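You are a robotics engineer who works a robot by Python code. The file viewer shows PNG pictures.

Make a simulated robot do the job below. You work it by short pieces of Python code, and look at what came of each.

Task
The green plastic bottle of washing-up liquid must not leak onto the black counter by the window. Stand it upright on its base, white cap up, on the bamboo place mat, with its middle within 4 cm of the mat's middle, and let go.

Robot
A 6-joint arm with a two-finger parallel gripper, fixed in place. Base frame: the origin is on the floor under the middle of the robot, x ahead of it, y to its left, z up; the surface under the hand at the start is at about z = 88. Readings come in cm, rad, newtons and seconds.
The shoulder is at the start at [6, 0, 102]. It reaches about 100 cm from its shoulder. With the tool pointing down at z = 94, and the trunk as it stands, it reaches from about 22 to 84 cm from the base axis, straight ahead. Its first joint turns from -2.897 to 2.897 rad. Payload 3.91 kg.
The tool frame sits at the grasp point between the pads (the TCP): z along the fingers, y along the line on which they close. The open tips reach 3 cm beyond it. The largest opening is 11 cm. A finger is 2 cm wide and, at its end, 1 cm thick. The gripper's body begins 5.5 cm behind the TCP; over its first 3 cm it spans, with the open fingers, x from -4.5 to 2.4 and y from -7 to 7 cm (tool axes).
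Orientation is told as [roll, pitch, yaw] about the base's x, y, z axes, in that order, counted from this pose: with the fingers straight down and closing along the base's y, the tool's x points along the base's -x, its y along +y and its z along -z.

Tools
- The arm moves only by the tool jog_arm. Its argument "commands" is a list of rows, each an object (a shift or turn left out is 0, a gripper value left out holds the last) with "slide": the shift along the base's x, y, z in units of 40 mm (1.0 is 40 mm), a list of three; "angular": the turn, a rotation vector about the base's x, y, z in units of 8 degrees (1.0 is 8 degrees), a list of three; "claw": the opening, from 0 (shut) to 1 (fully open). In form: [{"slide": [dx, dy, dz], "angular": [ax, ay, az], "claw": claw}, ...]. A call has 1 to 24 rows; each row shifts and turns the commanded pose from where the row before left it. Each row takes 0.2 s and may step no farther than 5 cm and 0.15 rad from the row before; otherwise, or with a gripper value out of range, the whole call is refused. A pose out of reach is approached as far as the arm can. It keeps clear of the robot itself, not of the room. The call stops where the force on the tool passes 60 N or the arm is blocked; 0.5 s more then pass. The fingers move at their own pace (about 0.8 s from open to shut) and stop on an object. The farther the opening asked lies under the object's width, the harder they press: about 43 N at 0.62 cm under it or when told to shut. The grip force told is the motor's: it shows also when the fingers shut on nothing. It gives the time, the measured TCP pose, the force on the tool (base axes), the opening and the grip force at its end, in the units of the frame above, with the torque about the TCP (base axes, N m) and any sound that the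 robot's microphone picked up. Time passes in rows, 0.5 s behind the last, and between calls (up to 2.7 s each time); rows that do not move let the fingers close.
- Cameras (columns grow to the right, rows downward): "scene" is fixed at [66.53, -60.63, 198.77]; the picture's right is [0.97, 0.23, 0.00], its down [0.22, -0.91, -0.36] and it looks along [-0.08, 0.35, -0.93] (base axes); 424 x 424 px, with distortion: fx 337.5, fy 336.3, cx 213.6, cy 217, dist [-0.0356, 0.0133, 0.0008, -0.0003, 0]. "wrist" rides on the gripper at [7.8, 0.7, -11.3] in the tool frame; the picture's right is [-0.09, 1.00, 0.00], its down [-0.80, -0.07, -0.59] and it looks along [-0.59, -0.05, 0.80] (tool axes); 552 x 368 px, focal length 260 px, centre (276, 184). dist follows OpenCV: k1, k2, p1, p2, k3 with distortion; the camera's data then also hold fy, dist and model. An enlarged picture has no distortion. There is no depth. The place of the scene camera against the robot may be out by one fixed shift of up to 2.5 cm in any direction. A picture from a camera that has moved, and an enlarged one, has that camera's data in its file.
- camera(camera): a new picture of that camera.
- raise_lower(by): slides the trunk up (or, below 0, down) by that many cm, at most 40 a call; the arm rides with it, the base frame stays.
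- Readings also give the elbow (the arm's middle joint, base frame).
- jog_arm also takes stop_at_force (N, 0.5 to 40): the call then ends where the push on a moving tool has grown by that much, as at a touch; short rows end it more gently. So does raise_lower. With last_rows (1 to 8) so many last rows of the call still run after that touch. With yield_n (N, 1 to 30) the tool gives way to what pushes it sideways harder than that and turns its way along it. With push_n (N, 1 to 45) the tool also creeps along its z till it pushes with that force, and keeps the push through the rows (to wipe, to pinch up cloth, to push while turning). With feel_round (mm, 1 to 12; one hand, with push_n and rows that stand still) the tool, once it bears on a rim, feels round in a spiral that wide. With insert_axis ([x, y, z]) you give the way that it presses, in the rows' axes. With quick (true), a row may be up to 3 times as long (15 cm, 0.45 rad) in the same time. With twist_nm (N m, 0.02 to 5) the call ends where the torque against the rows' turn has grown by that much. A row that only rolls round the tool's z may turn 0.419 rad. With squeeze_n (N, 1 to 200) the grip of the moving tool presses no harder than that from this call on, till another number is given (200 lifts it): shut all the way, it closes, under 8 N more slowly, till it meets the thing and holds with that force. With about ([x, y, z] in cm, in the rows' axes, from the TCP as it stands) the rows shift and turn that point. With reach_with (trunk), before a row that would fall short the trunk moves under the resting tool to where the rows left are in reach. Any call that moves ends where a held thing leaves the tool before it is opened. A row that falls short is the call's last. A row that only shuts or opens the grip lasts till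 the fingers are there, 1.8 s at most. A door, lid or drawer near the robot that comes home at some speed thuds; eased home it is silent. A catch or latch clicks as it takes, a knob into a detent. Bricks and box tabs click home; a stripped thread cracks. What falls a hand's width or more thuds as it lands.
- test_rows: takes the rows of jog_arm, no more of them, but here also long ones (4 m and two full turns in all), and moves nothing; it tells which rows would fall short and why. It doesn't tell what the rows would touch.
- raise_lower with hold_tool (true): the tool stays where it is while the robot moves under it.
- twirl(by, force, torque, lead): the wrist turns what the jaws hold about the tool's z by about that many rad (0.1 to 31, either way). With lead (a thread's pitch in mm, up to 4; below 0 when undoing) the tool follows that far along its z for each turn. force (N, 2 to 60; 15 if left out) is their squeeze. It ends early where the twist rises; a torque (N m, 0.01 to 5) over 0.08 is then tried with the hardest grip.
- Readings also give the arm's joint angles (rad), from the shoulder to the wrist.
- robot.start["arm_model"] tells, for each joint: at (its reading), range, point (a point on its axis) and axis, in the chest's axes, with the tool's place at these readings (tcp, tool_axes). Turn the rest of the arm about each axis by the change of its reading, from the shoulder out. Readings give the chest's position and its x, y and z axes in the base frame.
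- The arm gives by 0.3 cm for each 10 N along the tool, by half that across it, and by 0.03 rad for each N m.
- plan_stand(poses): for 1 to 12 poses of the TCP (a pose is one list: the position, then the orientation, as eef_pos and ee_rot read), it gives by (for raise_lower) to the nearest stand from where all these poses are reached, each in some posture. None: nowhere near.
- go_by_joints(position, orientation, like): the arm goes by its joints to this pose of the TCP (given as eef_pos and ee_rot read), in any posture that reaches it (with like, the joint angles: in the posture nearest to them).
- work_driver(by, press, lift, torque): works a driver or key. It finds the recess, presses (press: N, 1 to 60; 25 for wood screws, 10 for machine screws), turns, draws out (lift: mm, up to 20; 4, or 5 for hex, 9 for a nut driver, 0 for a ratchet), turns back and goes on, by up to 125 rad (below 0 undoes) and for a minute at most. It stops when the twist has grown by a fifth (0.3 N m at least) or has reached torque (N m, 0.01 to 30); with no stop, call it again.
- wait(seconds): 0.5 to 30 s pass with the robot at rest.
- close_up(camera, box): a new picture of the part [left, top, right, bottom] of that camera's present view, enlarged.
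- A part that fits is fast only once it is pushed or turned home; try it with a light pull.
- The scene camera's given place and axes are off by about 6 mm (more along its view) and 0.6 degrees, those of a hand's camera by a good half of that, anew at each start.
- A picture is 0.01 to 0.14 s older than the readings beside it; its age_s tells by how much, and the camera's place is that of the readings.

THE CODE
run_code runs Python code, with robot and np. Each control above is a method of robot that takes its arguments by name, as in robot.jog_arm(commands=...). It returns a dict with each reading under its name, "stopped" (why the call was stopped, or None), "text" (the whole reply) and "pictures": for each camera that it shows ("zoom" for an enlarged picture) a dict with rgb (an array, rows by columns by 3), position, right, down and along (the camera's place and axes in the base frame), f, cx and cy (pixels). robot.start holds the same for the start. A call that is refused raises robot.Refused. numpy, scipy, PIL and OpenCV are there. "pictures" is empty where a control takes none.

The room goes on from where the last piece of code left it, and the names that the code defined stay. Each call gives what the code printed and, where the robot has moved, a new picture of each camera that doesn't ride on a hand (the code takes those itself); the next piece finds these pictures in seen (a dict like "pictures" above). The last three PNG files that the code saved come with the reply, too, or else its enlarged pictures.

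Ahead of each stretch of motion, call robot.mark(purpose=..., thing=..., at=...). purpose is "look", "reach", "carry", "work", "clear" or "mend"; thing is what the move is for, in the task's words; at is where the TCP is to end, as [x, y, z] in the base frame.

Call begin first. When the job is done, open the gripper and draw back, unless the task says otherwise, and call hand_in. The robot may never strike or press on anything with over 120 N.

Request:
begin()

```text
The code runs in /workdir/runs/start0.
clock: 0.0
eef_pos: [28.64, -33.25, 118.48]
ee_rot: [-0.001, 0.001, 0.0]
wrist_force: [-0.1, 0.6, 0.3]
wrist_torque: [-0.01, 0.02, 0.0]
opening: 11.01
finger_force: 0.0
joint angles: [0.813, 0.202, 0.0, 1.398, 0.0, 1.539, -0.813]
elbow: [8.56, -2.82, 145.03]
trunk travel left (down, up): [-43.5, 10.5]
chest position: [0.02, -0.13, 101.96]
chest axes: [[1.0, 0.0, -0.0001], [0.0, 1.0, 0.0008], [0.0001, -0.0008, 1.0]]
at 0 s; pictures: scene
```

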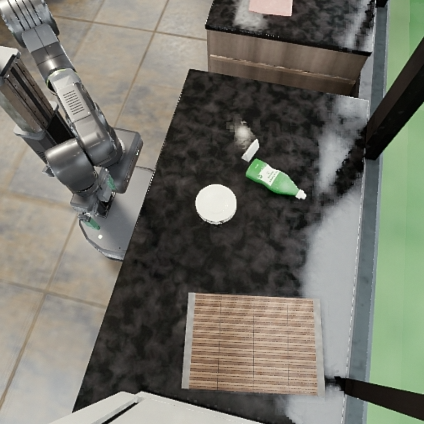

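```python
from PIL import Image
import json
print({k:v for k,v in robot.start.items() if k not in ('pictures','text')})
s=robot.camera(camera='scene'); S=s['pictures']['scene']
print({k:v for k,v in S.items() if k!='rgb'})
Image.fromarray(S['rgb']).resize((1272,1272),Image.LANCZOS).save('s.png')
z=robot.close_up(camera='scene',box=[215,110,325,220]); Z=z['pictures']['zoom']
print({k:v for k,v in Z.items() if k!='rgb'}, Z['rgb'].shape)
Image.fromarray(Z['rgb']).save('z.png')
w=robot.camera(camera='wrist'); W=w['pictures']['wrist']
print({k:v for k,v in W.items() if k!='rgb'})
Image.fromarray(W['rgb']).save('w.png')
```

```text
{'stopped': None, 'clock': 0.0, 'eef_pos': [28.64, -33.25, 118.48], 'ee_rot': [-0.001, 0.001, 0.0], 'wrist_force': [-0.1, 0.6, 0.3], 'wrist_torque': [-0.01, 0.02, 0.0], 'opening': 11.01, 'finger_force': 0.0, 'joint angles': [0.813, 0.202, 0.0, 1.398, 0.0, 1.539, -0.813], 'elbow': [8.56, -2.82, 145.03], 'trunk travel left (down, up)': [-43.5, 10.5], 'chest position': [0.02, -0.13, 101.96], 'chest axes': [[1.0, 0.0, -0.0001], [0.0, 1.0, 0.0008], [0.0001, -0.0008, 1.0]], 'arm_model': {'at': [0.81263, 0.20333, 0.0, 1.39818, 0.0, 1.54008, -0.81263], 'range': [[-2.86234, 2.86234], [-1.46608, 2.05949], [0.0, 0.0], [0.03491, 2.6529], [-2.86234, 2.86234], [-2.00713, 2.00713], [-3.00197, 3.00197]], 'point': [[5.99, 0.07, -17.99], [5.99, 0.08, 0.01], [7.78, -1.8, 12.65], [8.58, -2.63, 43.14], [16.4, -10.89, 37.8], [28.49, -33.13, 37.06], [28.49, -33.13, 30.06]], 'axis': [[0.0001, -0.0008, -1.0], [0.7261, 0.6876, -0.0005], [0.0, 0.0, 0.0], [0.7261, 0.6876, -0.0005], [0.6873, -0.7258, -0.0301], [0.7261, 0.6876, -0.0005], [0.0001, -0.0009, -1.0]], 'slides': [False, False, False, False, False, False, False], 'tcp': [28.5, -33.15, 16.56], 'tool_axes': [[-1.0, 0.0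, -0.0001], [0.0, 1.0, -0.0009], [0.0001, -0.0009, -1.0]]}}
{'position': array([ 66.53, -60.63, 198.77]), 'right': array([0.9722, 0.2341, 0.    ]), 'down': array([ 0.2182, -0.9062, -0.3623]), 'along': array([-0.0848,  0.3522, -0.9321]), 'f': 337.5, 'cx': 213.6, 'cy': 217.0, 'fy': 336.3, 'dist': array([-0.0356,  0.0133,  0.0008, -0.0003,  0.    ]), 'model': 'radial', 'age_s': 0.11}
{'position': array([ 66.53, -60.63, 198.77]), 'right': array([0.9722, 0.2341, 0.    ]), 'down': array([ 0.2182, -0.9062, -0.3623]), 'along': array([-0.0848,  0.3522, -0.9321]), 'f': 1285.6, 'cx': -4.6, 'cy': 412.3, 'age_s': 0.11} (424, 424, 3)
{'position': array([ 20.68, -32.66, 129.82]), 'right': array([ 8.89e-02,  9.96e-01, -1.00e-04]), 'down': array([ 0.8011, -0.0715,  0.5943]), 'along': array([ 0.592 , -0.053 , -0.8042]), 'f': 260.0, 'cx': 276.0, 'cy': 184.0, 'age_s': 0.041}
at 0 s; pictures: s.png, z.png, w.png
```

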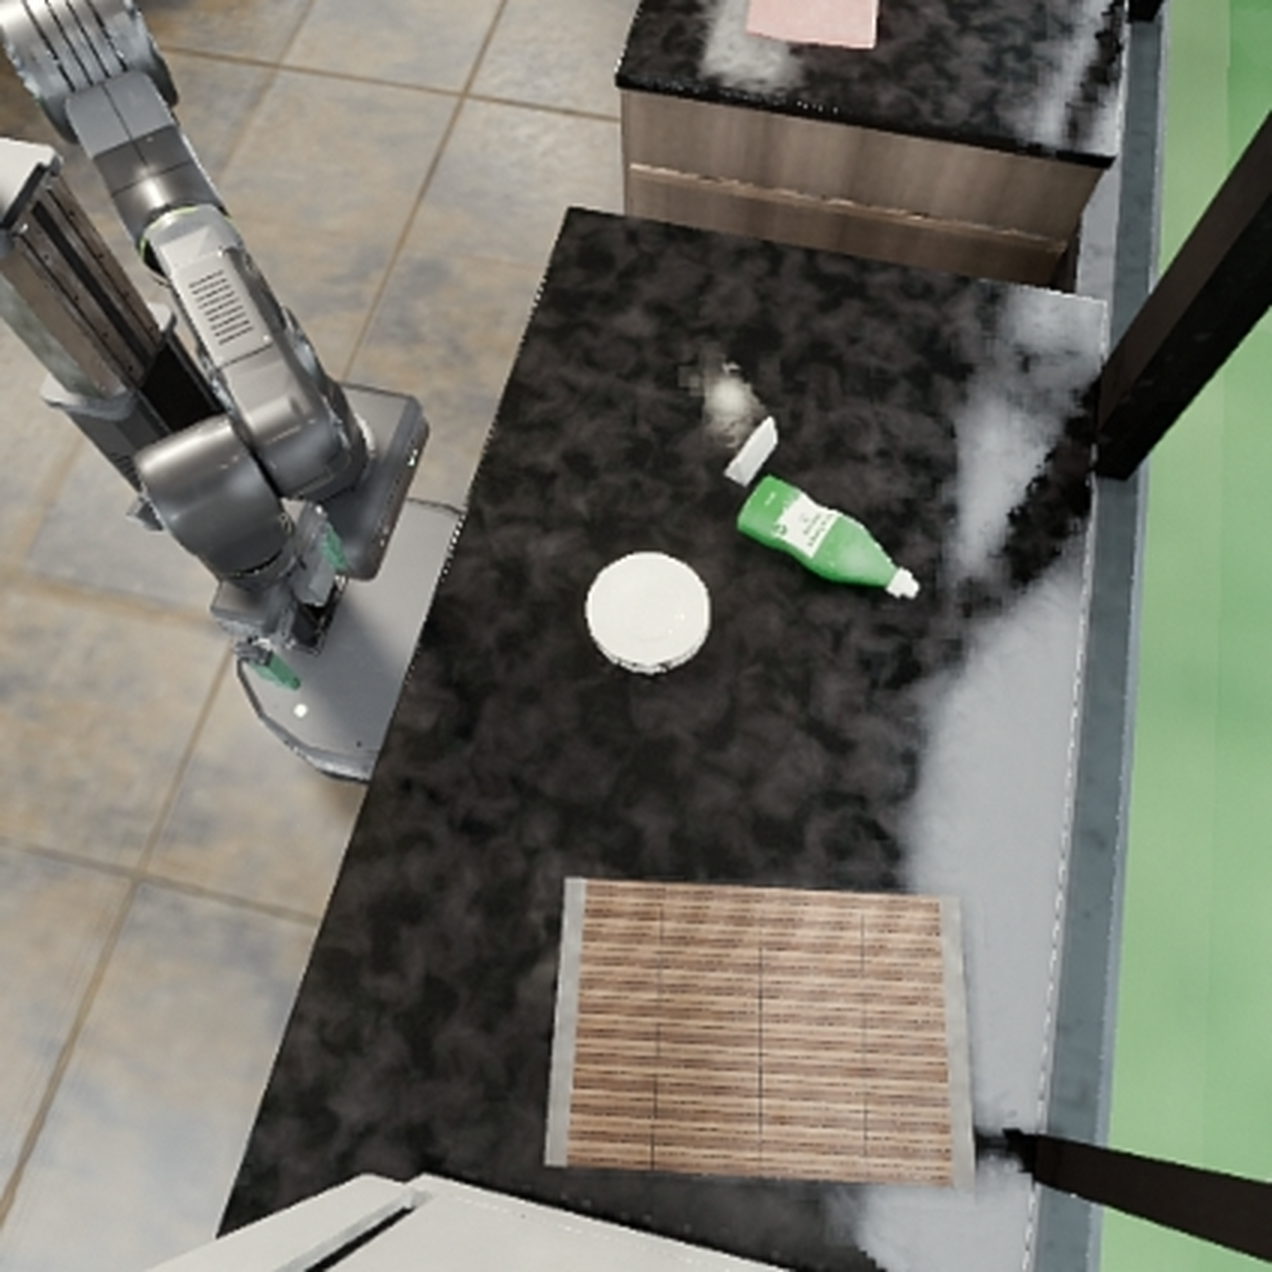

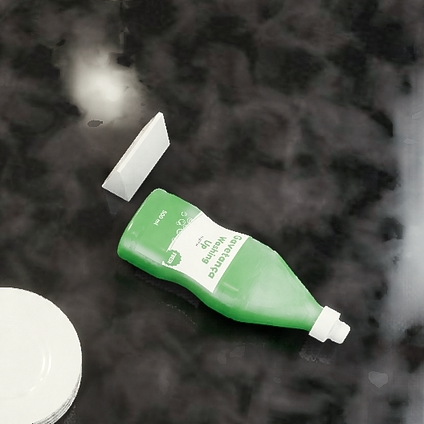

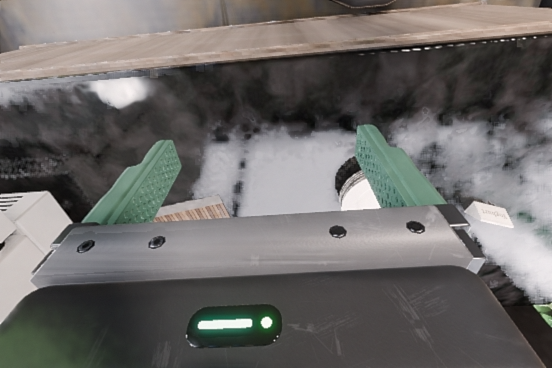

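```python
import cv2
def ray(P,u,v):
    if 'dist' in P:
        K=np.array([[P['f'],0,P['cx']],[0,P.get('fy',P['f']),P['cy']],[0,0,1]])
        x,y=cv2.undistortPoints(np.array([[[u,v]]],float),K,np.array(P['dist']))[0,0]
    else:
        x,y=(u-P['cx'])/P['f'],(v-P['cy'])/P['f']
    d=P['along']+x*P['right']+y*P['down']; return d/np.linalg.norm(d)
def onz(P,u,v,z):
    d=ray(P,u,v); return P['position']+d*(z-P['position'][2])/d[2]
def proj(P,X):
    d=np.array(X,float)-P['position']; x=d@P['right']/(d@P['along']); y=d@P['down']/(d@P['along'])
    if 'dist' in P:
        k1,k2,p1,p2,k3=P['dist']; r=x*x+y*y; k=1+k1*r+k2*r*r
        x,y=x*k+2*p1*x*y+p2*(r+2*x*x), y*k+p1*(r+2*y*y)+2*p2*x*y
    return np.array([P['cx']+P['f']*x,P['cy']+P.get('fy',P['f'])*y]).T
np.set_printoptions(precision=2,suppress=True)
m=[onz(S,u/3-.33,v/3-.33,88) for u,v in [(566,878),(961,897),(975,1187),(545,1165)]]
print(m,np.mean(m,0))
for n,(u,v,zz) in dict(base1=(158,188,91),base2=(118,254,90),tip=(347,335,90.2),capb=(316,321,90.2),c1=(102,186,88),c2=(129,201,88),c3=(170,143,88)).items(): print(n,onz(Z,u,v,zz))
for n,(u,v,zz) in dict(plate=(648,610,92),e1=(568,208,88),e2=(218,1235,88),e3=(1105,300,88),e4=(1025,1260,88)).items(): print(n,onz(S,u/3,v/3,zz))
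def zoom(cam,box,name,scale=2):
    z=robot.close_up(camera=cam,box=box)['pictures']['zoom']
    im=Image.fromarray(z['rgb']); im.resize((im.width*scale,im.height*scale),Image.LANCZOS).save(name); return z
Z1=zoom('scene',[238,140,310,212],'z1.png')
Z2=zoom('scene',[170,260,334,424],'z2.png')
Z3=zoom('scene',[55,150,145,240],'z3.png')
```

```text
[array([ 54.65, -46.27,  88.  ]), array([ 96.55, -38.35,  88.  ]), array([101.53, -66.1 ,  88.  ]), array([ 59.93, -73.97,  88.  ])] [ 78.16 -56.17  88.  ]
base1 [66.54  6.34 91.  ]
base2 [64.21 -1.05 90.  ]
tip [86.56 -4.49 90.2 ]
capb [83.56 -3.74 90.2 ]
c1 [61.1   7.12 88.  ]
c2 [64.04  6.08 88.  ]
c3 [66.73 13.61 88.  ]
plate [ 56.43 -15.16  92.  ]
e1 [30.4  45.04 88.  ]
e2 [ 30.89 -87.57  88.  ]
e3 [106.36  46.76  88.  ]
e4 [107.15 -71.4   88.  ]
at 0 s; pictures: z1.png, z2.png, z3.png
```

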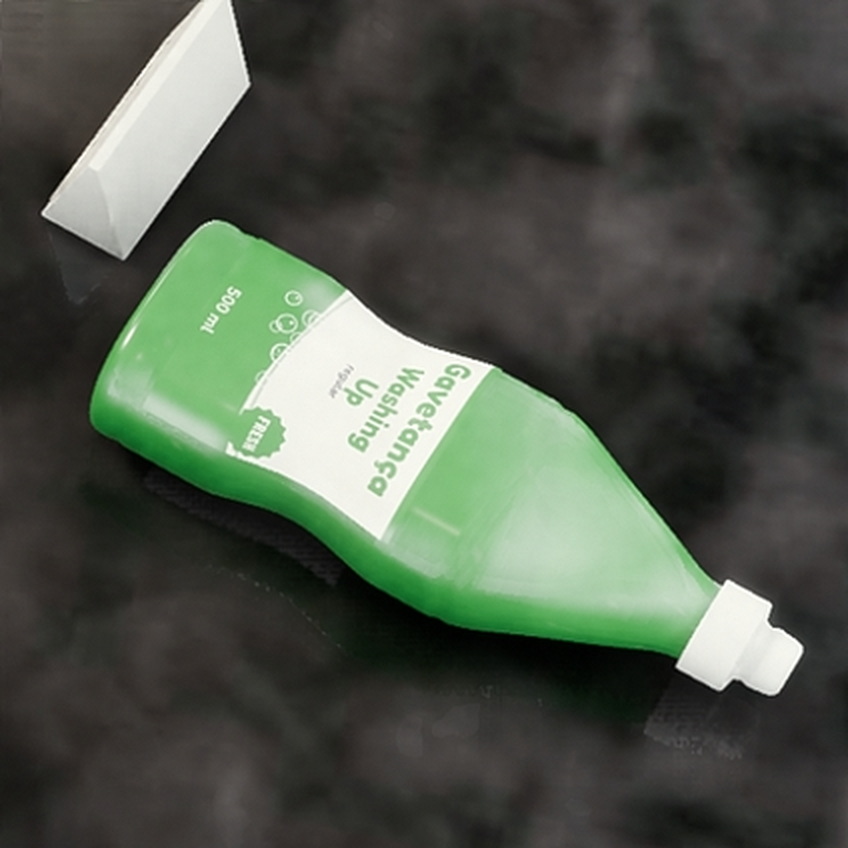

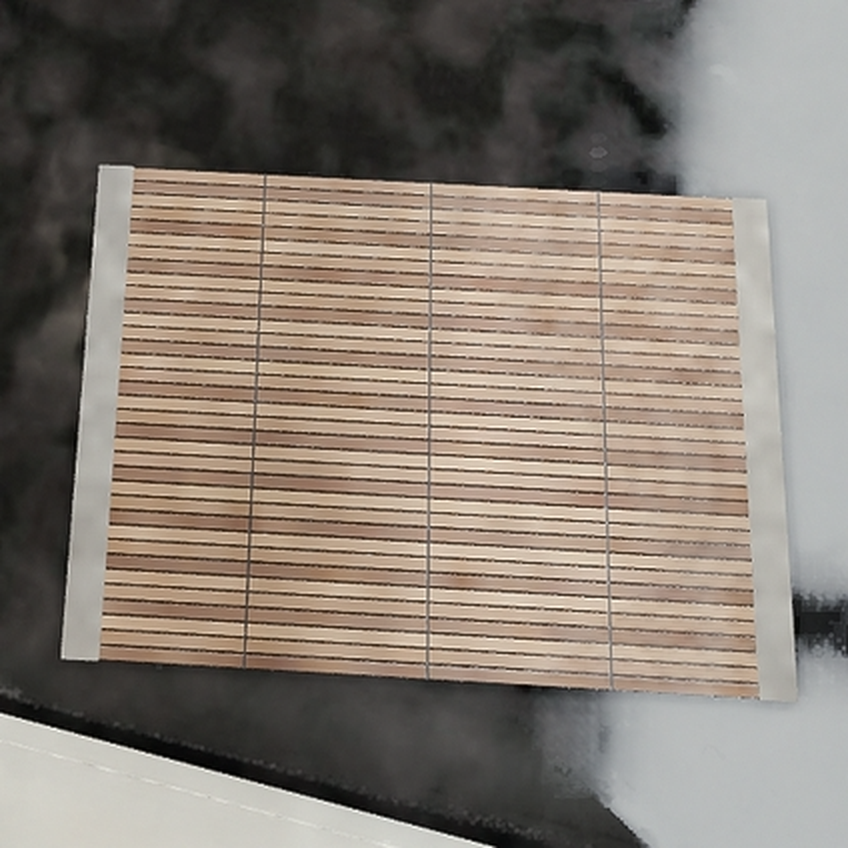

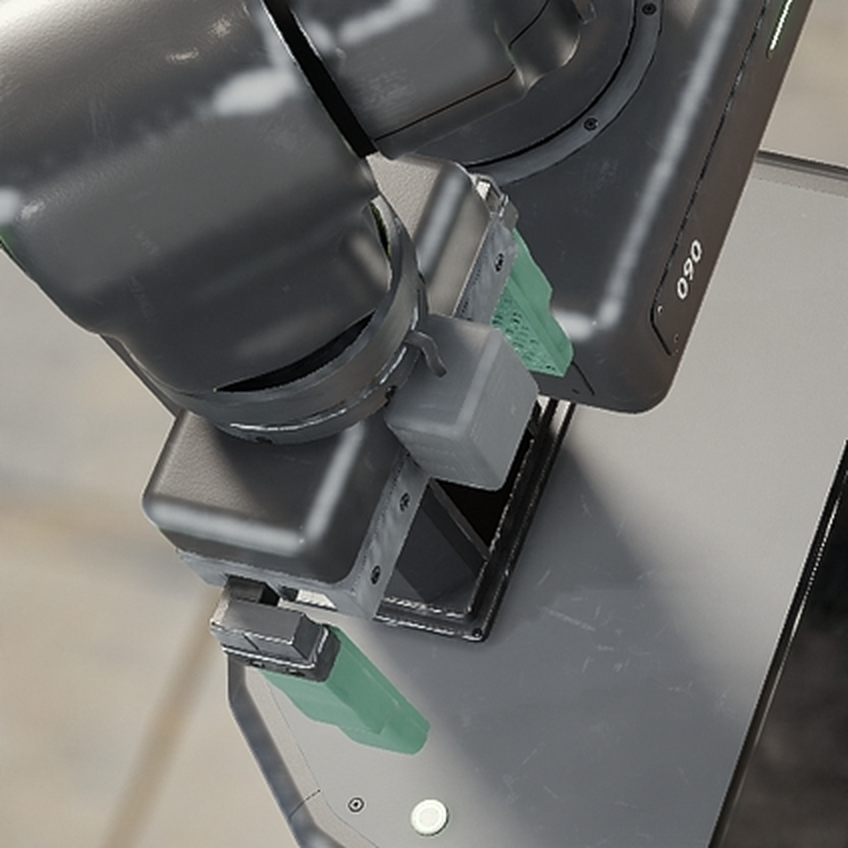

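```python
from PIL import ImageDraw
from scipy.spatial.transform import Rotation as Rot
R0=np.diag([-1.,1,-1])
def Rof(r): return Rot.from_euler('xyz',r['ee_rot']).as_matrix()@R0
p=np.array(robot.start['eef_pos']); R=Rof(robot.start)
Z4=zoom('scene',[70,168,136,234],'z4.png',3)
im=Image.open('z4.png'); d=ImageDraw.Draw(im)
for sy in(-1,1):
  for yy in (5.5,6.5):
    for xx in(-1,1):
        u,v=(proj(Z4,p+R@[xx,sy*yy,3])+.5)*3; d.ellipse([u-3,v-3,u+3,v+3],fill='red'); print(sy,yy,xx,u,v)
u,v=(proj(Z4,W['position'])+.5)*3; d.ellipse([u-5,v-5,u+5,v+5],fill='blue')
im.save('z4.png')
W1=zoom('wrist',[432,170,552,250],'w1.png',2)
W2=zoom('wrist',[135,170,255,250],'w2.png',2)
```

```text
-1 5.5 -1 520.0754250837972 1113.3094502190665
-1 5.5 1 383.25860076518404 1081.284426589374
-1 6.5 -1 494.03807171187407 1180.0765975316704
-1 6.5 1 356.7234257812763 1147.796605080886
1 5.5 -1 793.3438072928855 412.5719339972596
1 5.5 1 661.7760258489224 383.1620022450811
1 6.5 -1 817.0507812011621 351.78053954713283
1 6.5 1 685.9404627862551 322.5922361252991
at 0 s; pictures: z4.png, w1.png, w2.png
```

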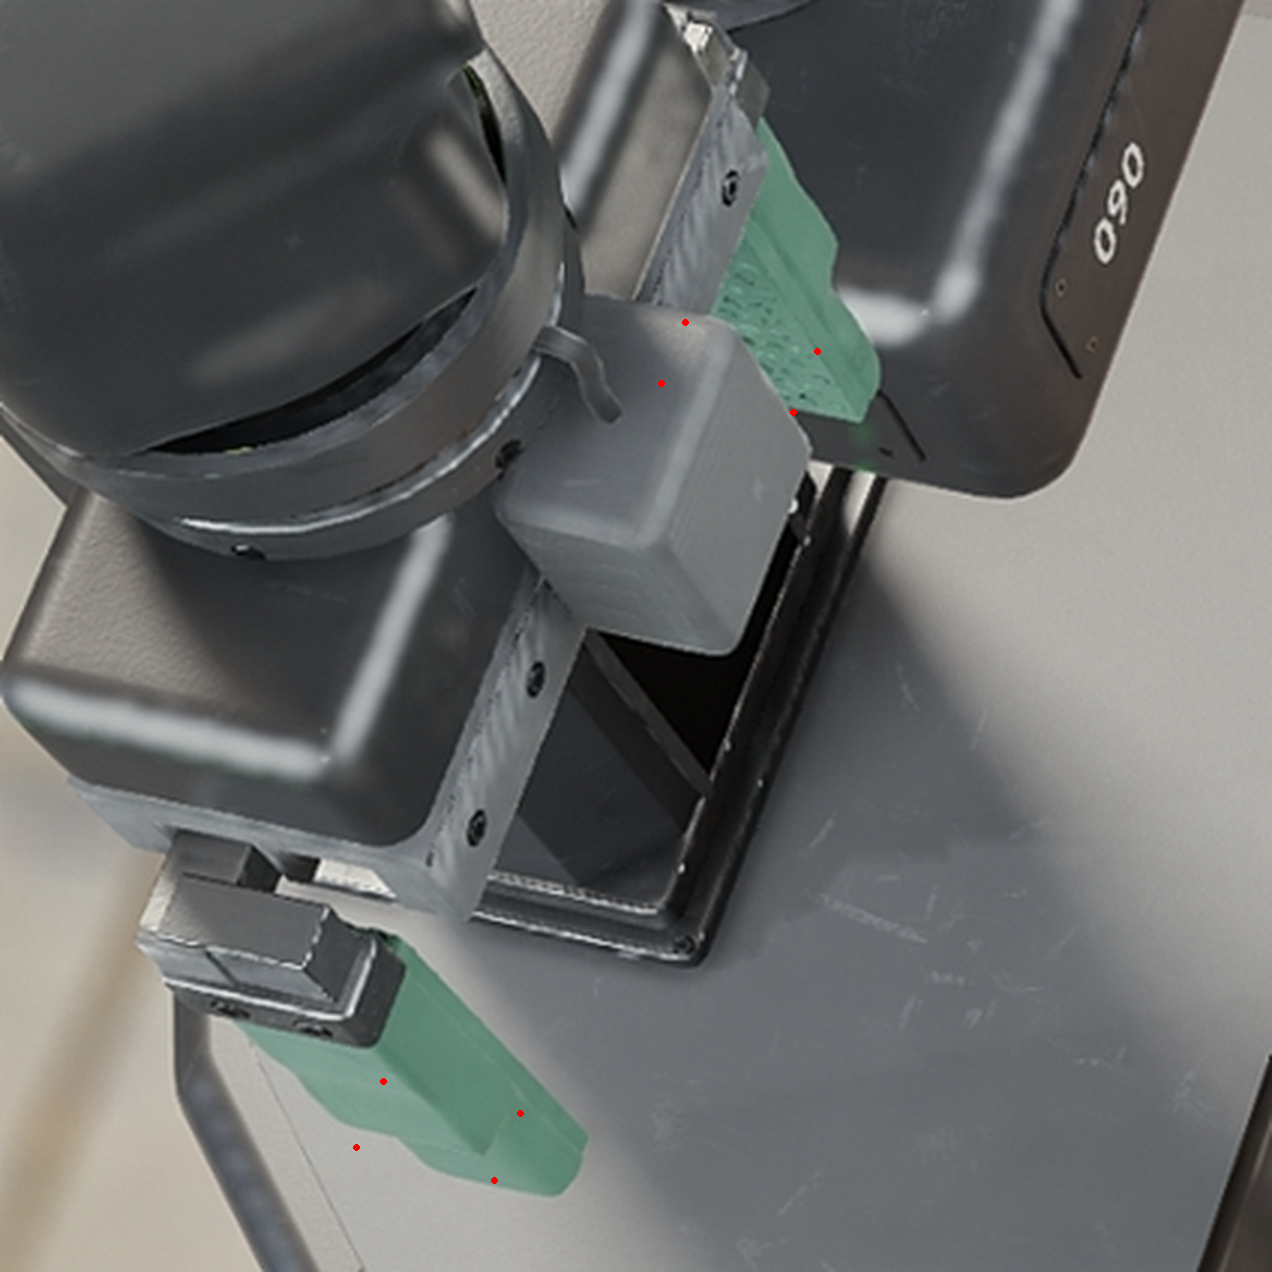

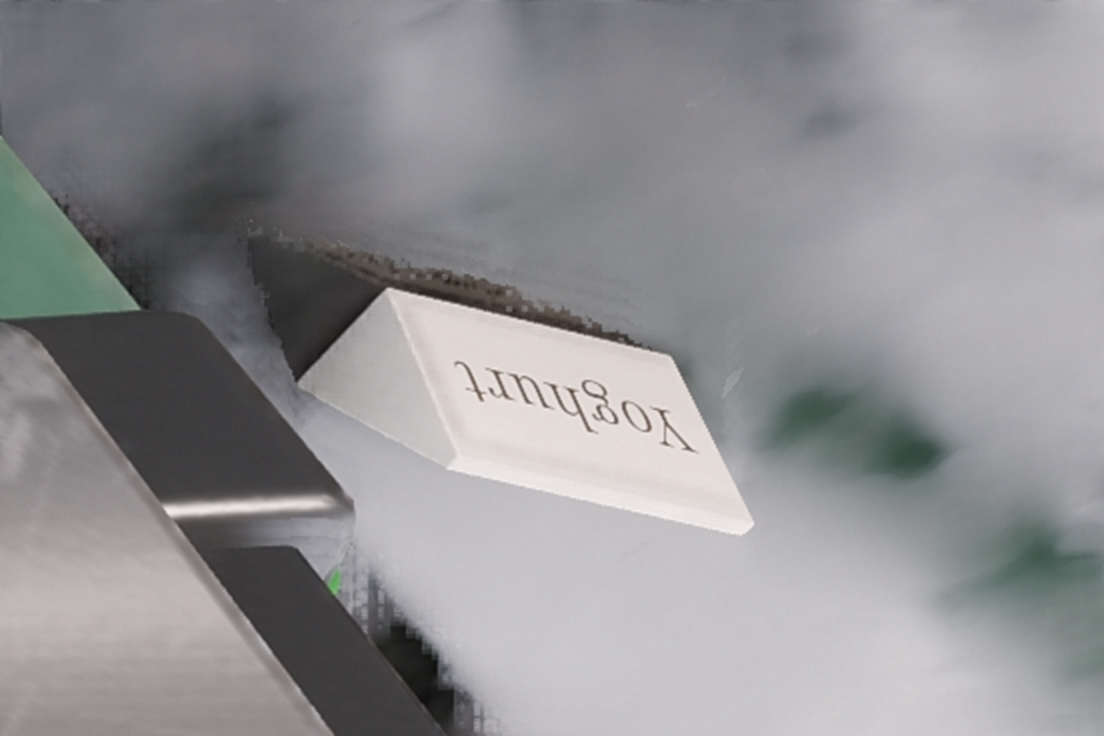

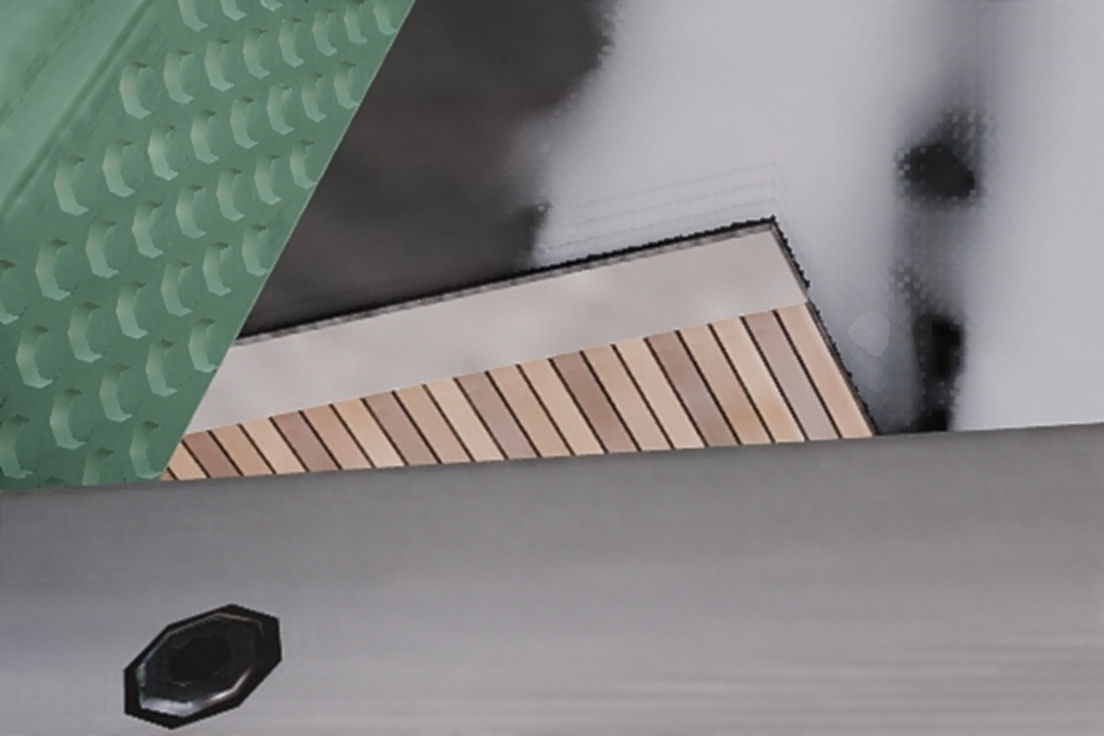

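```python
def tri(obs):
    A=np.zeros((3,3));b=np.zeros(3)
    for o,d in obs:
        M=np.eye(3)-np.outer(d,d);A+=M;b+=M@o
    X=np.linalg.solve(A,b); return X,[float(np.linalg.norm(np.cross(X-o,d))) for o,d in obs]
def ob(P,u,v,s=2,sh=0): return (P['position']+sh,ray(P,u/s-.5,v/s-.5))
pairs=[(Z1,(42,214),W1,(388,288)),(Z1,(123,261),W1,(297,384)),(Z1,(92,165),W1,(455,462)),(Z2,(100,165),W2,(772,226))]
for sh in (np.zeros(3),np.array([-1,0.15,0])):
  for P,a,Q,b in pairs:
    print(tri([ob(P,*a,sh=sh),ob(Q,*b)]), onz(Q,b[0]/2-.5,b[1]/2-.5,88),onz(P,a[0]/2-.5,a[1]/2-.5,88))
pts=dict(b1=(215,221),b2=(92,420),l1=(325,275),l2=(205,490),w1=(415,340),w2=(285,512),s1=(570,410),s2=(445,622),n1=(728,580),n2=(677,668),tip=(792,670))
for k,(u,v) in pts.items(): print(k,onz(Z1,u/2-.5,v/2-.5,90.3))
for u,v in [(100,165),(767,199),(797,702),(61,659),(429,421)]: print(onz(Z2,u/2-.5,v/2-.5,88.3))
```

```text
(array([61.1 ,  7.54, 86.54]), [0.41324403270201765, 0.41324403270202276]) [59.64  5.66 88.  ] [61.06  7.11 88.  ]
(array([64.02,  6.37, 86.61]), [0.42034385207222946, 0.42034385207223973]) [62.52  4.6  88.  ] [63.95  6.01 88.  ]
(array([62.5 ,  6.95, 90.91]), [0.44538510438899215, 0.4453851043889886]) [65.5   9.27 88.  ] [62.26  9.29 88.  ]
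(array([ 54.21, -46.92,  87.17]), [0.906657700756645, 0.9066577007566285]) [ 53.09 -47.4   88.  ] [ 54.72 -46.22  88.  ]
(array([60.2 ,  6.86, 87.54]), [0.6019892179651171, 0.6019892179651182]) [59.64  5.66 88.  ] [61.06  7.11 88.  ]
(array([63.09,  5.73, 87.59]), [0.5999600818811021, 0.5999600818811202]) [62.52  4.6  88.  ] [63.95  6.01 88.  ]
(array([61.6 ,  6.31, 91.81]), [0.6414795182721639, 0.641479518272161]) [65.5   9.27 88.  ] [62.26  9.29 88.  ]
(array([ 53.39, -46.73,  88.11]), [0.7327311687535881, 0.7327311687535862]) [ 53.09 -47.4   88.  ] [ 54.72 -46.22  88.  ]
b1 [66.55  6.74 90.3 ]
b2 [64.19 -1.14 90.3 ]
l1 [70.3   5.62 90.3 ]
l2 [68.06 -2.71 90.3 ]
w1 [73.45  3.99 90.3 ]
w2 [70.6  -2.88 90.3 ]
s1 [78.56  2.68 90.3 ]
s2 [76.01 -5.42 90.3 ]
n1 [84.18 -2.   90.3 ]
n2 [83.1  -5.29 90.3 ]
tip [86.49 -4.54 90.3 ]
[ 54.76 -46.26  88.3 ]
[ 96.36 -38.43  88.3 ]
[101.5  -66.25  88.3 ]
[ 59.9 -74.   88.3]
[ 78.09 -56.37  88.3 ]
at 0 s; pictures: none, as the robot has not moved
```

```python
from scipy.spatial.transform import Slerp
from scipy.optimize import least_squares
AM=robot.start['arm_model']; chest=np.array(robot.start['chest position'])
def fk(q):
    T=np.eye(4); pts=[]
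    for i in range(7):
        pt=np.array(AM['point'][i]); pts.append((T@np.r_[pt,1])[:3]+chest)
        if i==2: continue
        Ri=Rot.from_rotvec(np.array(AM['axis'][i])*(q[i]-AM['at'][i])).as_matrix()
        Ti=np.eye(4);Ti[:3,:3]=Ri;Ti[:3,3]=pt-Ri@pt;T=T@Ti
    return (T@np.r_[AM['tcp'],1])[:3]+chest, T[:3,:3]@np.array(AM['tool_axes']).T, pts
def ik(p,R,q0):
    def f(q):
        a,b,_=fk(q); return np.r_[a-p,30*Rot.from_matrix(b@R.T).as_rotvec(),1e-3*(q-q0)]
    r=least_squares(f,q0); return r.x,np.linalg.norm(r.fun[:6])
def ori(yaw,pitch): return Rot.from_euler('xyz',[0,pitch,yaw],degrees=True).as_matrix()@R0
def mkrows(poses,p0,Rs,claw=None):
    rows=[]
    for p1,R1 in poses:
        r=dict(slide=[float(x) for x in (p1-p0)/4],angular=[float(x) for x in np.degrees(Rot.from_matrix(R1@Rs.T).as_rotvec())/8])
        if claw is not None: r['claw']=claw
        rows.append(r); p0,Rs=p1,R1
    return rows
def ease(n,ramp=3):
    v=np.array([min(1,(i+1)/(ramp+1),(n-i)/(ramp+1)) for i in range(n)]); return np.cumsum(v)/v.sum()
def bez(P,ss):
    from math import comb
    P=np.array(P,float);n=len(P)-1;t=np.linspace(0,1,400)[:,None]
    C=sum(comb(n,i)*t**i*(1-t)**(n-i)*P[i] for i in range(n+1))
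    L=np.r_[0,np.cumsum(np.linalg.norm(np.diff(C,axis=0),axis=1))];L/=L[-1]
    return np.array([np.interp(ss,L,C[:,k]) for k in range(3)]).T
def slerp(Ra,Rb,s): return Rot.from_rotvec(s*Rot.from_matrix(Rb@Ra.T).as_rotvec()).as_matrix()@Ra
def check(poses,rows,q):
    q=np.array(q,float)
    for (pp,RR),r in zip(poses,rows):
        q,e=ik(pp,RR,q); print(pp,q,round(e,2),round(np.linalg.norm(r['slide'])*4,2),round(np.radians(np.linalg.norm(r['angular'])*8),3))
    return q
def show(r): print({k:v for k,v in r.items() if k not in('pictures','text','chest axes')})
Rg=ori(-19,20); ph=np.array([73,-1.3,101.])
ss=ease(17); ps=bez([p,[60,-6,113],ph],ss)
poses=[(a,slerp(R,Rg,s_)) for a,s_ in zip(ps,ss)]
rows1=mkrows(poses,p,R,1.0)
q=check(poses,rows1,robot.start['joint angles'])
print(robot.test_rows(commands=rows1)['text'])
print(robot.plan_stand(poses=[[72.3,-1.1,91.7,0,np.radians(20),np.radians(-19)],[75.6,-57,97.5,0,np.radians(-70),np.radians(-12)]])['text'])
```

```text
[ 29.42 -32.57 118.34] [ 0.78  0.21  0.    1.4  -0.    1.54 -0.78] 0.0 1.04 0.009
[ 30.98 -31.23 118.06] [ 0.73  0.21  0.    1.41 -0.01  1.54 -0.71] 0.0 2.08 0.017
[ 33.33 -29.22 117.6 ] [ 0.65  0.22  0.    1.41 -0.02  1.55 -0.61] 0.0 3.12 0.026
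[ 36.46 -26.56 116.95] [ 0.54  0.24  0.    1.4  -0.02  1.56 -0.48] 0.0 4.16 0.034
[ 39.61 -23.94 116.23] [ 0.45  0.28  0.    1.38 -0.02  1.57 -0.37] 0.0 4.16 0.034
[ 42.78 -21.35 115.44] [ 0.36  0.32  0.    1.35 -0.02  1.58 -0.26] 0.0 4.16 0.034
[ 45.96 -18.81 114.56] [ 0.29  0.38  0.    1.3  -0.01  1.6  -0.16] 0.0 4.16 0.034
[ 49.14 -16.32 113.59] [ 0.22  0.44  0.    1.25  0.    1.62 -0.07] 0.0 4.16 0.034
[ 52.35 -13.89 112.51] [0.16 0.51 0.   1.18 0.02 1.64 0.01] 0.0 4.16 0.034
[ 55.56 -11.53 111.31] [0.11 0.59 0.   1.1  0.03 1.67 0.09] 0.0 4.16 0.034
[ 58.78  -9.27 109.96] [0.07 0.67 0.   1.   0.05 1.7  0.15] 0.0 4.16 0.034
[ 62.    -7.12 108.42] [0.03 0.76 0.   0.9  0.07 1.74 0.22] 0.0 4.16 0.034
[ 65.22  -5.14 106.67] [0.01 0.86 0.   0.77 0.09 1.79 0.27] 0.0 4.16 0.034
[ 68.39  -3.37 104.66] [-0.02  0.96  0.    0.63  0.1   1.84  0.33] 0.0 4.16 0.034
[ 70.73  -2.23 102.93] [-0.03  1.05  0.    0.51  0.12  1.89  0.36] 0.0 3.12 0.026
[ 72.25  -1.58 101.67] [-0.04  1.11  0.    0.42  0.13  1.93  0.39] 0.0 2.08 0.017
[ 73.   -1.3 101. ] [-0.04  1.15 -0.    0.37  0.13  1.95  0.4 ] 0.0 1.04 0.009
every row is in reach
by: 0.0
at 0 s; pictures: scene
```

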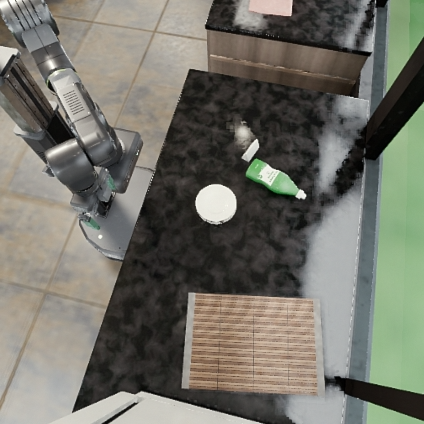

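```python
robot.mark(purpose='reach',thing='green bottle of washing-up liquid',at=[72.3,-1.1,91.7])
r=robot.jog_arm(commands=rows1); show(r)
Wh=robot.camera(camera='wrist')['pictures']['wrist']
Image.fromarray(Wh['rgb']).resize((1104,736),Image.LANCZOS).save('w.png')
print({k:v for k,v in Wh.items() if k!='rgb'})
Z5=zoom('scene',[215,110,325,220],'z5.png',2)
```

```text
{'stopped': None, 'clock': 4.5, 'eef_pos': [72.84, -1.17, 101.09], 'ee_rot': [0.001, 0.345, -0.327], 'wrist_force': [0.5, 0.6, -1.1], 'wrist_torque': [0.01, -0.01, 0.01], 'opening': 11.01, 'finger_force': 0.0, 'joint angles': [-0.04, 1.131, 0.0, 0.394, 0.133, 1.934, 0.396], 'elbow': [43.0, 1.41, 124.87], "joints allow a turn about the tool's z of": [2.618, -3.316], 'trunk travel left (down, up)': [-43.5, 10.5], 'chest position': [0.24, 0.02, 101.91]}
{'position': array([ 69.74,   0.6 , 114.48]), 'right': array([ 0.4 ,  0.92, -0.03]), 'down': array([ 0.88, -0.38,  0.29]), 'along': array([ 0.25, -0.14, -0.96]), 'f': 260.0, 'cx': 276.0, 'cy': 184.0, 'age_s': 0.021}
at 5 s; pictures: scene, w.png, z5.png
```

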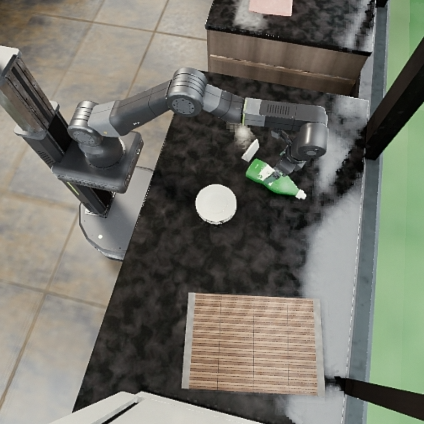

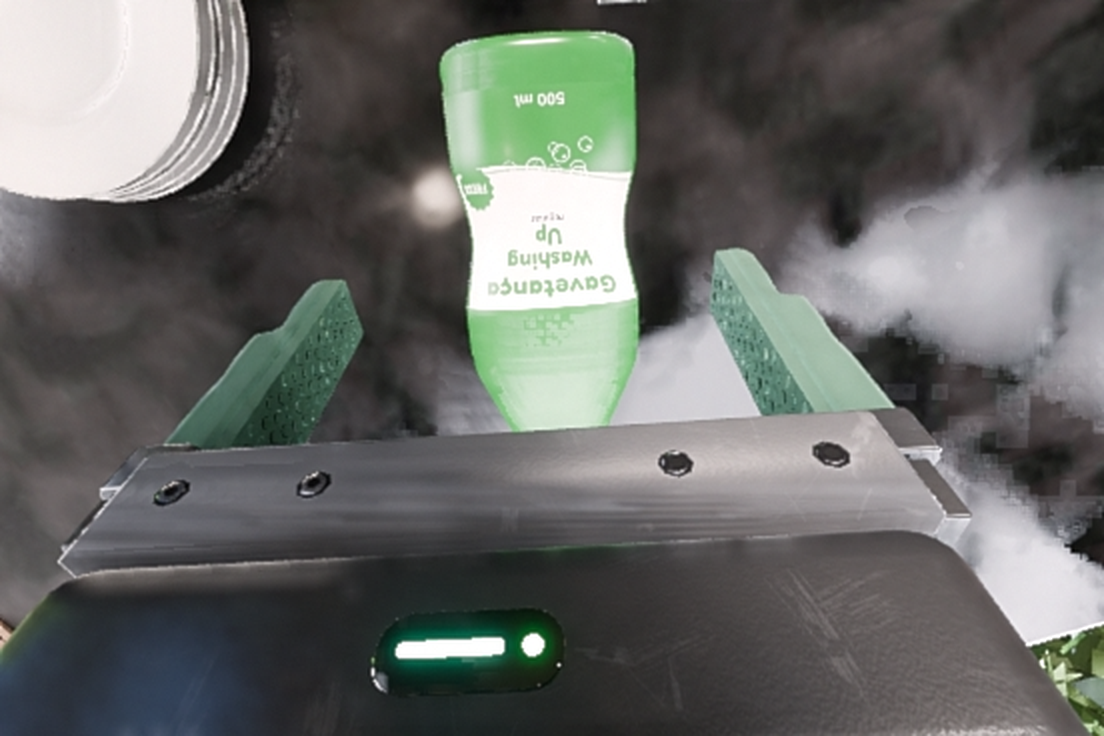

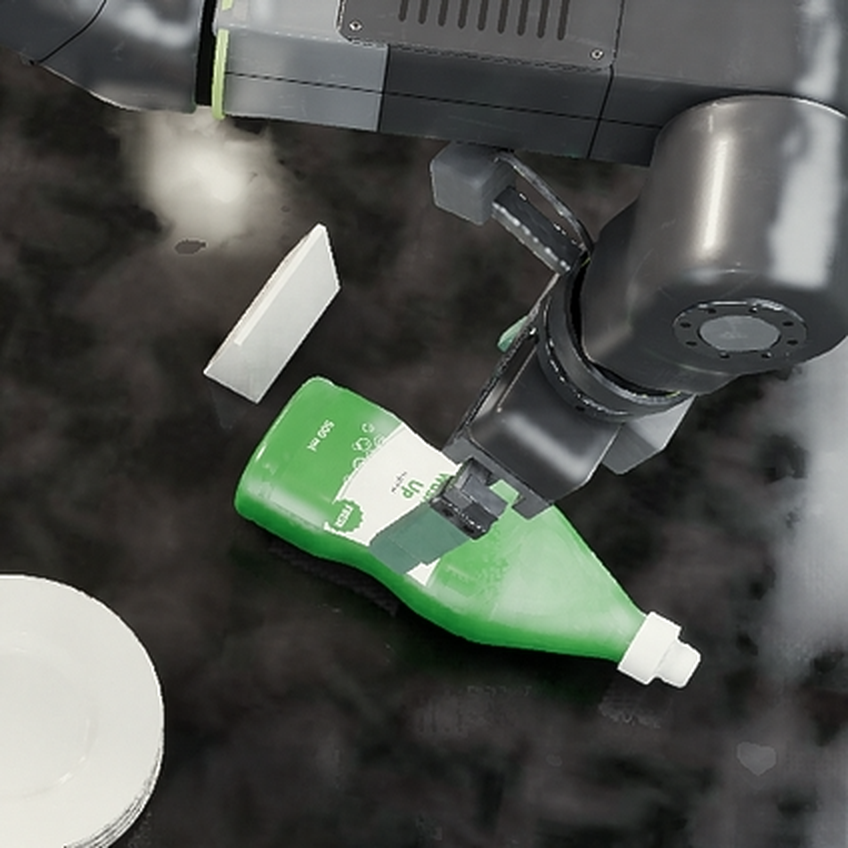

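```python
W3=zoom('wrist',[110,0,440,220],'w3.png',2)
sh=np.array([-1.3,-0.9,0])
# features: '500 ml' centre, bubble, 'Up', FRESH
for a,b in [((221,311),(540,99)),((294,298),(585,144)),((364,396),(549,236)),((260,432),(477,189)),((123,261),(598,3))]:
    print(tri([ob(Z1,*a,sh=sh),ob(Wh,*b)]), tri([ob(Z1,*a),ob(Wh,*b)]))
print('card corner, wrist x2',tri([ob(W1,297,384),ob(Wh,598,3)]),onz(Wh,598/2-.5,1,88))
img=Wh['rgb'].astype(int)
mask=(img[...,1]>150)&((img[...,1]-img[...,2]>25)|(img.min(2)>228))
mask=cv2.morphologyEx(mask.astype(np.uint8),cv2.MORPH_CLOSE,np.ones((3,3),np.uint8))
n,lab=cv2.connectedComponents(mask); mk=lab==lab[60,270]
L=[];Rr=[]
for v in range(30,210,3):
    us=np.where(mk[v])[0]
    L.append(onz(Wh,us.min()-.5,v,90.5));Rr.append(onz(Wh,us.max()+.5,v,90.5))
L=np.array(L);Rr=np.array(Rr)
a=np.array([np.cos(np.radians(-19)),np.sin(np.radians(-19)),0]);b=np.array([-a[1],a[0],0]);o=np.array([70.7,-.5,90.5])
for t in np.arange(-7,9,1.):
    l=np.interp(t,(L-o)@a,(L-o)@b);rr=np.interp(t,(Rr-o)@a,(Rr-o)@b);print(t,round(l,2),round(rr,2),'mid',round((l+rr)/2,2),'w',round(rr-l,2))
print('base',(onz(Wh,538/2,32/2,92.3)-o)@a)
p=np.array(r['eef_pos']);R=Rof(r)
for xx in(-1,1): print((proj(Z5,p+R@[xx,-6.5,3])+.5)*2,(proj(Z5,p+R@[xx,-6.5,3]-sh)+.5)*2)
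for sy in(-1,1):
  for xx in(-1,1): print((proj(Wh,p+R@[xx,5.5*sy,3])+.5)*2)
```

```text
(array([65.83,  1.15, 93.06]), [0.21872175981854186, 0.2187217598185402]) (array([66.69,  0.93, 95.28]), [0.6724923513878355, 0.6724923513878286])
(array([67.92,  2.11, 93.01]), [0.20703221754793816, 0.20703221754792747]) (array([68.65,  1.83, 95.23]), [0.7367327233585964, 0.7367327233585963])
(array([70.57, -0.5 , 92.52]), [0.26931014608088705, 0.26931014608090625]) (array([71.16, -0.46, 94.03]), [0.8986800723628896, 0.8986800723628958])
(array([67.73, -2.44, 92.57]), [0.2577658112426873, 0.25776581124266373]) (array([68.44, -2.32, 94.19]), [0.8124578428607347, 0.81245784286074])
(array([62.49,  5.07, 88.31]), [0.20899424610471432, 0.20899424610469533]) (array([63.61,  4.38, 91.3 ]), [0.5120489262886917, 0.5120489262886933])
card corner, wrist x2 (array([62.41,  4.93, 88.04]), [0.3410721008056656, 0.3410721008056673]) [62.21  5.24 88.  ]
-7.0 -4.11 3.82 mid -0.15 w 7.94
-6.0 -4.15 3.79 mid -0.18 w 7.95
-5.0 -4.16 3.76 mid -0.2 w 7.92
-4.0 -4.18 3.8 mid -0.19 w 7.98
-3.0 -4.0 3.68 mid -0.16 w 7.69
-2.0 -3.77 3.36 mid -0.21 w 7.12
-1.0 -3.6 3.17 mid -0.21 w 6.77
0.0 -3.63 3.13 mid -0.25 w 6.77
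1.0 -3.85 3.19 mid -0.33 w 7.04
2.0 -4.06 3.48 mid -0.29 w 7.53
3.0 -4.3 3.65 mid -0.32 w 7.95
4.0 -4.33 3.62 mid -0.36 w 7.95
5.0 -4.31 3.58 mid -0.36 w 7.9
6.0 -4.14 3.39 mid -0.38 w 7.53
7.0 -3.75 2.93 mid -0.41 w 6.68
8.0 -3.29 2.46 mid -0.41 w 5.76
base -7.726824209496471
[369.62 576.64] [402.59 564.96]
[334.04 548.96] [367.15 537.3 ]
[389.23 336.87]
[371.21 282.31]
[727.45 310.54]
[734.82 251.92]
at 5 s; pictures: w3.png
```

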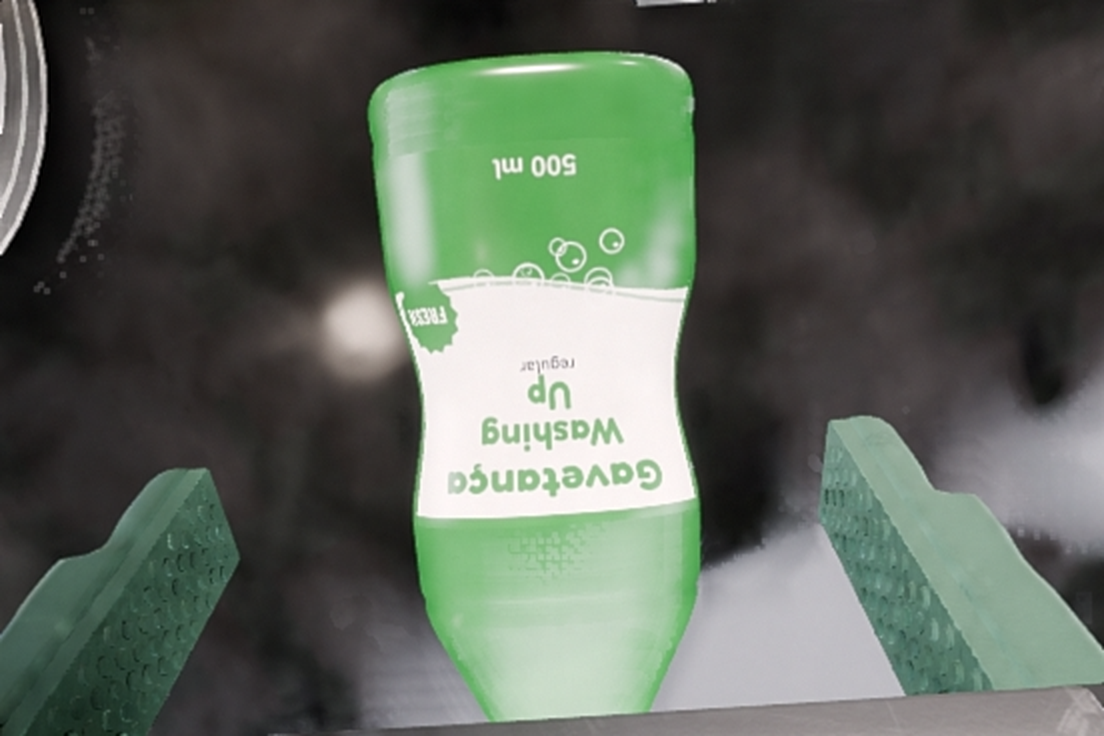

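```python
TH=24
Rg=ori(-20,TH)
pg=o+0.3*b+(-0.3+1.35*np.tan(np.radians(TH)))*a; pg[2]=91.85
ss=ease(6,2); poses=[(p+(pg-p)*s_,slerp(R,Rg,s_**1.3)) for s_ in ss]
rows=mkrows(poses,p,R,1.0); check(poses,rows,r['joint angles'])
t=robot.test_rows(commands=rows)['text'];print(t)
if 'every row is in reach' in t:
    robot.mark(purpose='reach',thing='green bottle of washing-up liquid',at=[float(x) for x in pg])
    r=robot.jog_arm(commands=rows); show(r)
    Wg=robot.camera(camera='wrist')['pictures']['wrist']
    Image.fromarray(Wg['rgb']).resize((1104,736),Image.LANCZOS).save('w.png')
    Z6=zoom('scene',[230,130,320,220],'z5.png',2)
```

```text
[ 72.69  -1.1  100.32] [-0.04  1.14  0.    0.41  0.13  1.92  0.4 ] 0.0 0.79 0.003
[72.4  -0.96 98.78] [-0.04  1.14 -0.    0.44  0.14  1.89  0.4 ] 0.0 1.57 0.01
[71.96 -0.74 96.47] [-0.04  1.15 -0.    0.48  0.14  1.85  0.4 ] 0.0 2.36 0.019
[71.52 -0.53 94.16] [-0.05  1.17 -0.    0.52  0.15  1.82  0.4 ] 0.0 2.36 0.022
[71.23 -0.39 92.62] [-0.05  1.19 -0.    0.53  0.16  1.8   0.4 ] 0.0 1.57 0.016
[71.08 -0.31 91.85] [-0.05  1.19 -0.    0.54  0.16  1.79  0.4 ] 0.0 0.79 0.008
every row is in reach
{'stopped': None, 'clock': 6.2, 'eef_pos': [71.1, -0.61, 91.82], 'ee_rot': [-0.002, 0.423, -0.349], 'wrist_force': [0.2, -0.3, -0.3], 'wrist_torque': [0.01, 0.01, -0.02], 'opening': 11.01, 'finger_force': 0.1, 'joint angles': [-0.042, 1.192, 0.0, 0.543, 0.161, 1.796, 0.396], 'elbow': [44.22, 1.66, 122.25], "joints allow a turn about the tool's z of": [2.618, -3.316], 'trunk travel left (down, up)': [-43.5, 10.5], 'chest position': [0.25, 0.02, 101.91]}
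at 6 s; pictures: scene, w.png, z5.png
```

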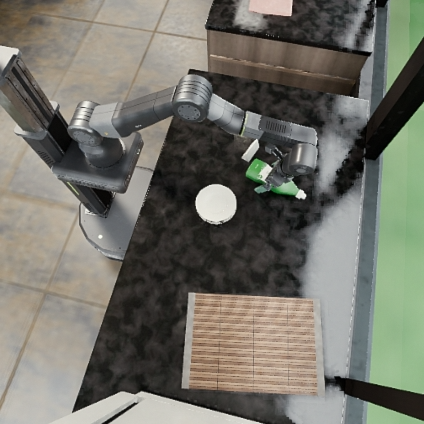

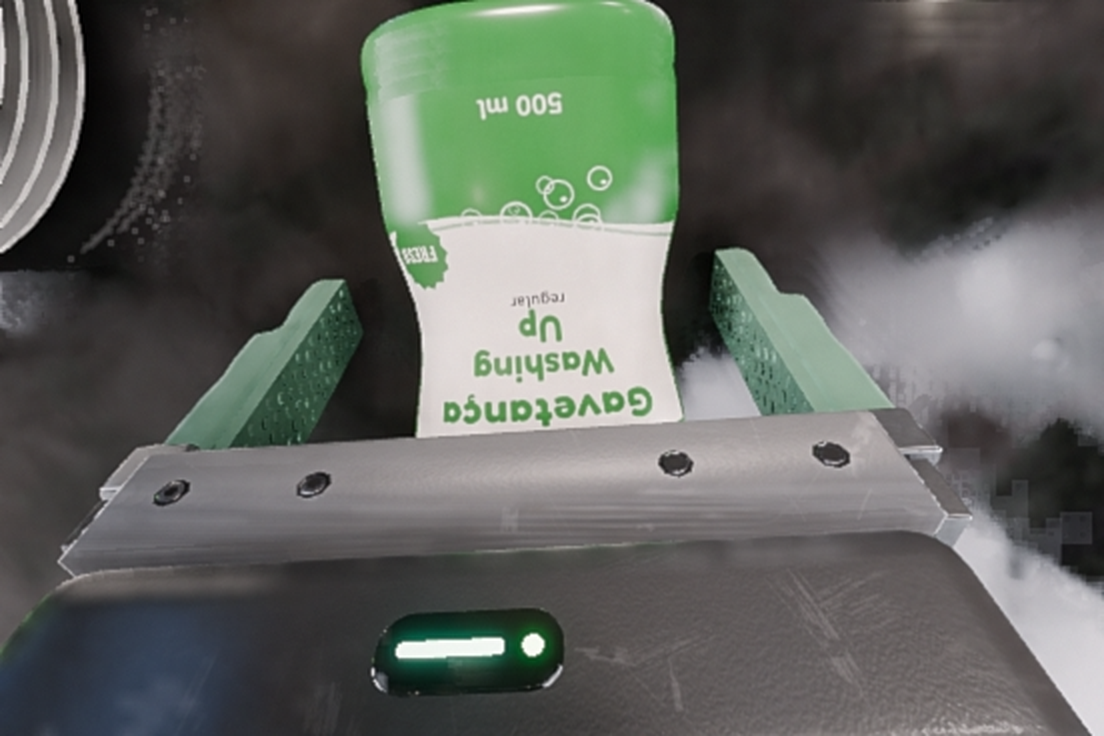

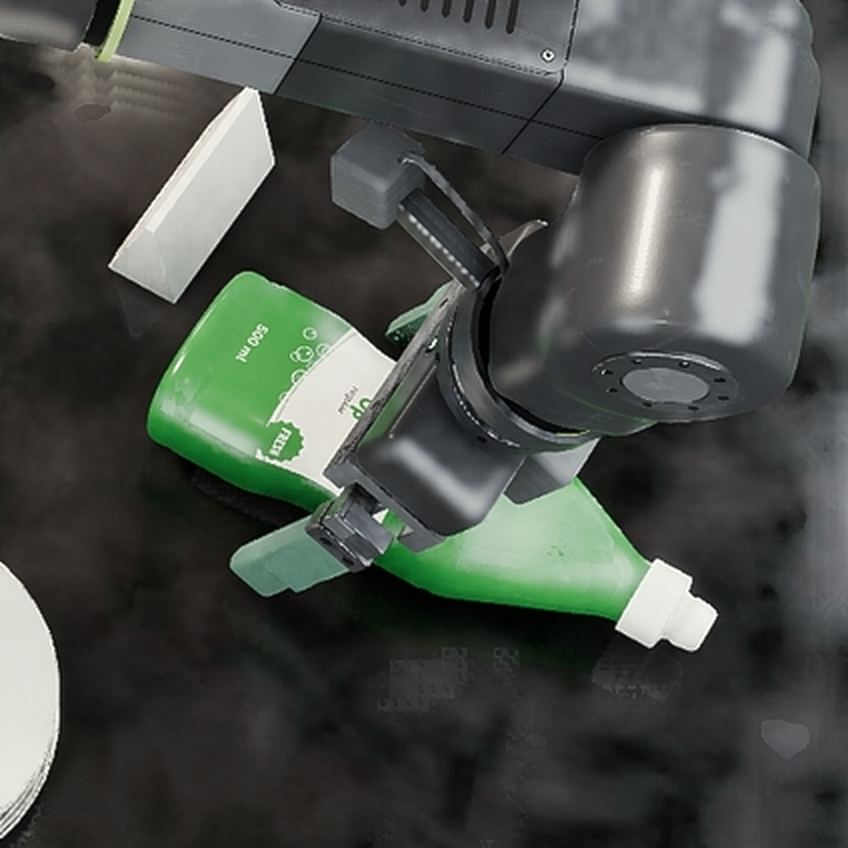

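```python
r=robot.jog_arm(commands=[dict(claw=0.0)],squeeze_n=25); show(r)
Wc=robot.camera(camera='wrist')['pictures']['wrist']
Image.fromarray(Wc['rgb']).resize((1104,736),Image.LANCZOS).save('w.png')
Z6=zoom('scene',[230,130,320,220],'z5.png',2)
for aa,bb in [((540,99),(520,105)),((585,144),(599,178)),((549,236),(541,326))]: print(tri([ob(Wh,*aa),ob(Wg,*bb)]))
```

```text
{'stopped': None, 'clock': 8.3, 'eef_pos': [71.08, -0.61, 91.84], 'ee_rot': [0.001, 0.423, -0.348], 'wrist_force': [-0.2, 0.5, -0.4], 'mean force': [-0.23, 0.14, 0.1], 'wrist_torque': [0.04, -0.01, 0.03], 'opening': 7.14, 'finger_force': 25.6, 'joint angles': [-0.04, 1.192, 0.0, 0.545, 0.162, 1.796, 0.394], 'elbow': [43.84, 1.19, 122.66], "joints allow a turn about the tool's z of": [2.618, -3.316], 'trunk travel left (down, up)': [-43.5, 10.5], 'chest position': [0.25, 0.03, 101.91]}
(array([65.47,  1.22, 92.25]), [0.020801411061144186, 0.02080141106114201])
(array([67.6 ,  2.28, 91.46]), [0.02636077727193033, 0.026360777271906864])
(array([70.29, -0.48, 92.67]), [0.00028641584369350995, 0.0002864158437054875])
at 8 s; pictures: scene, w.png, z5.png
```

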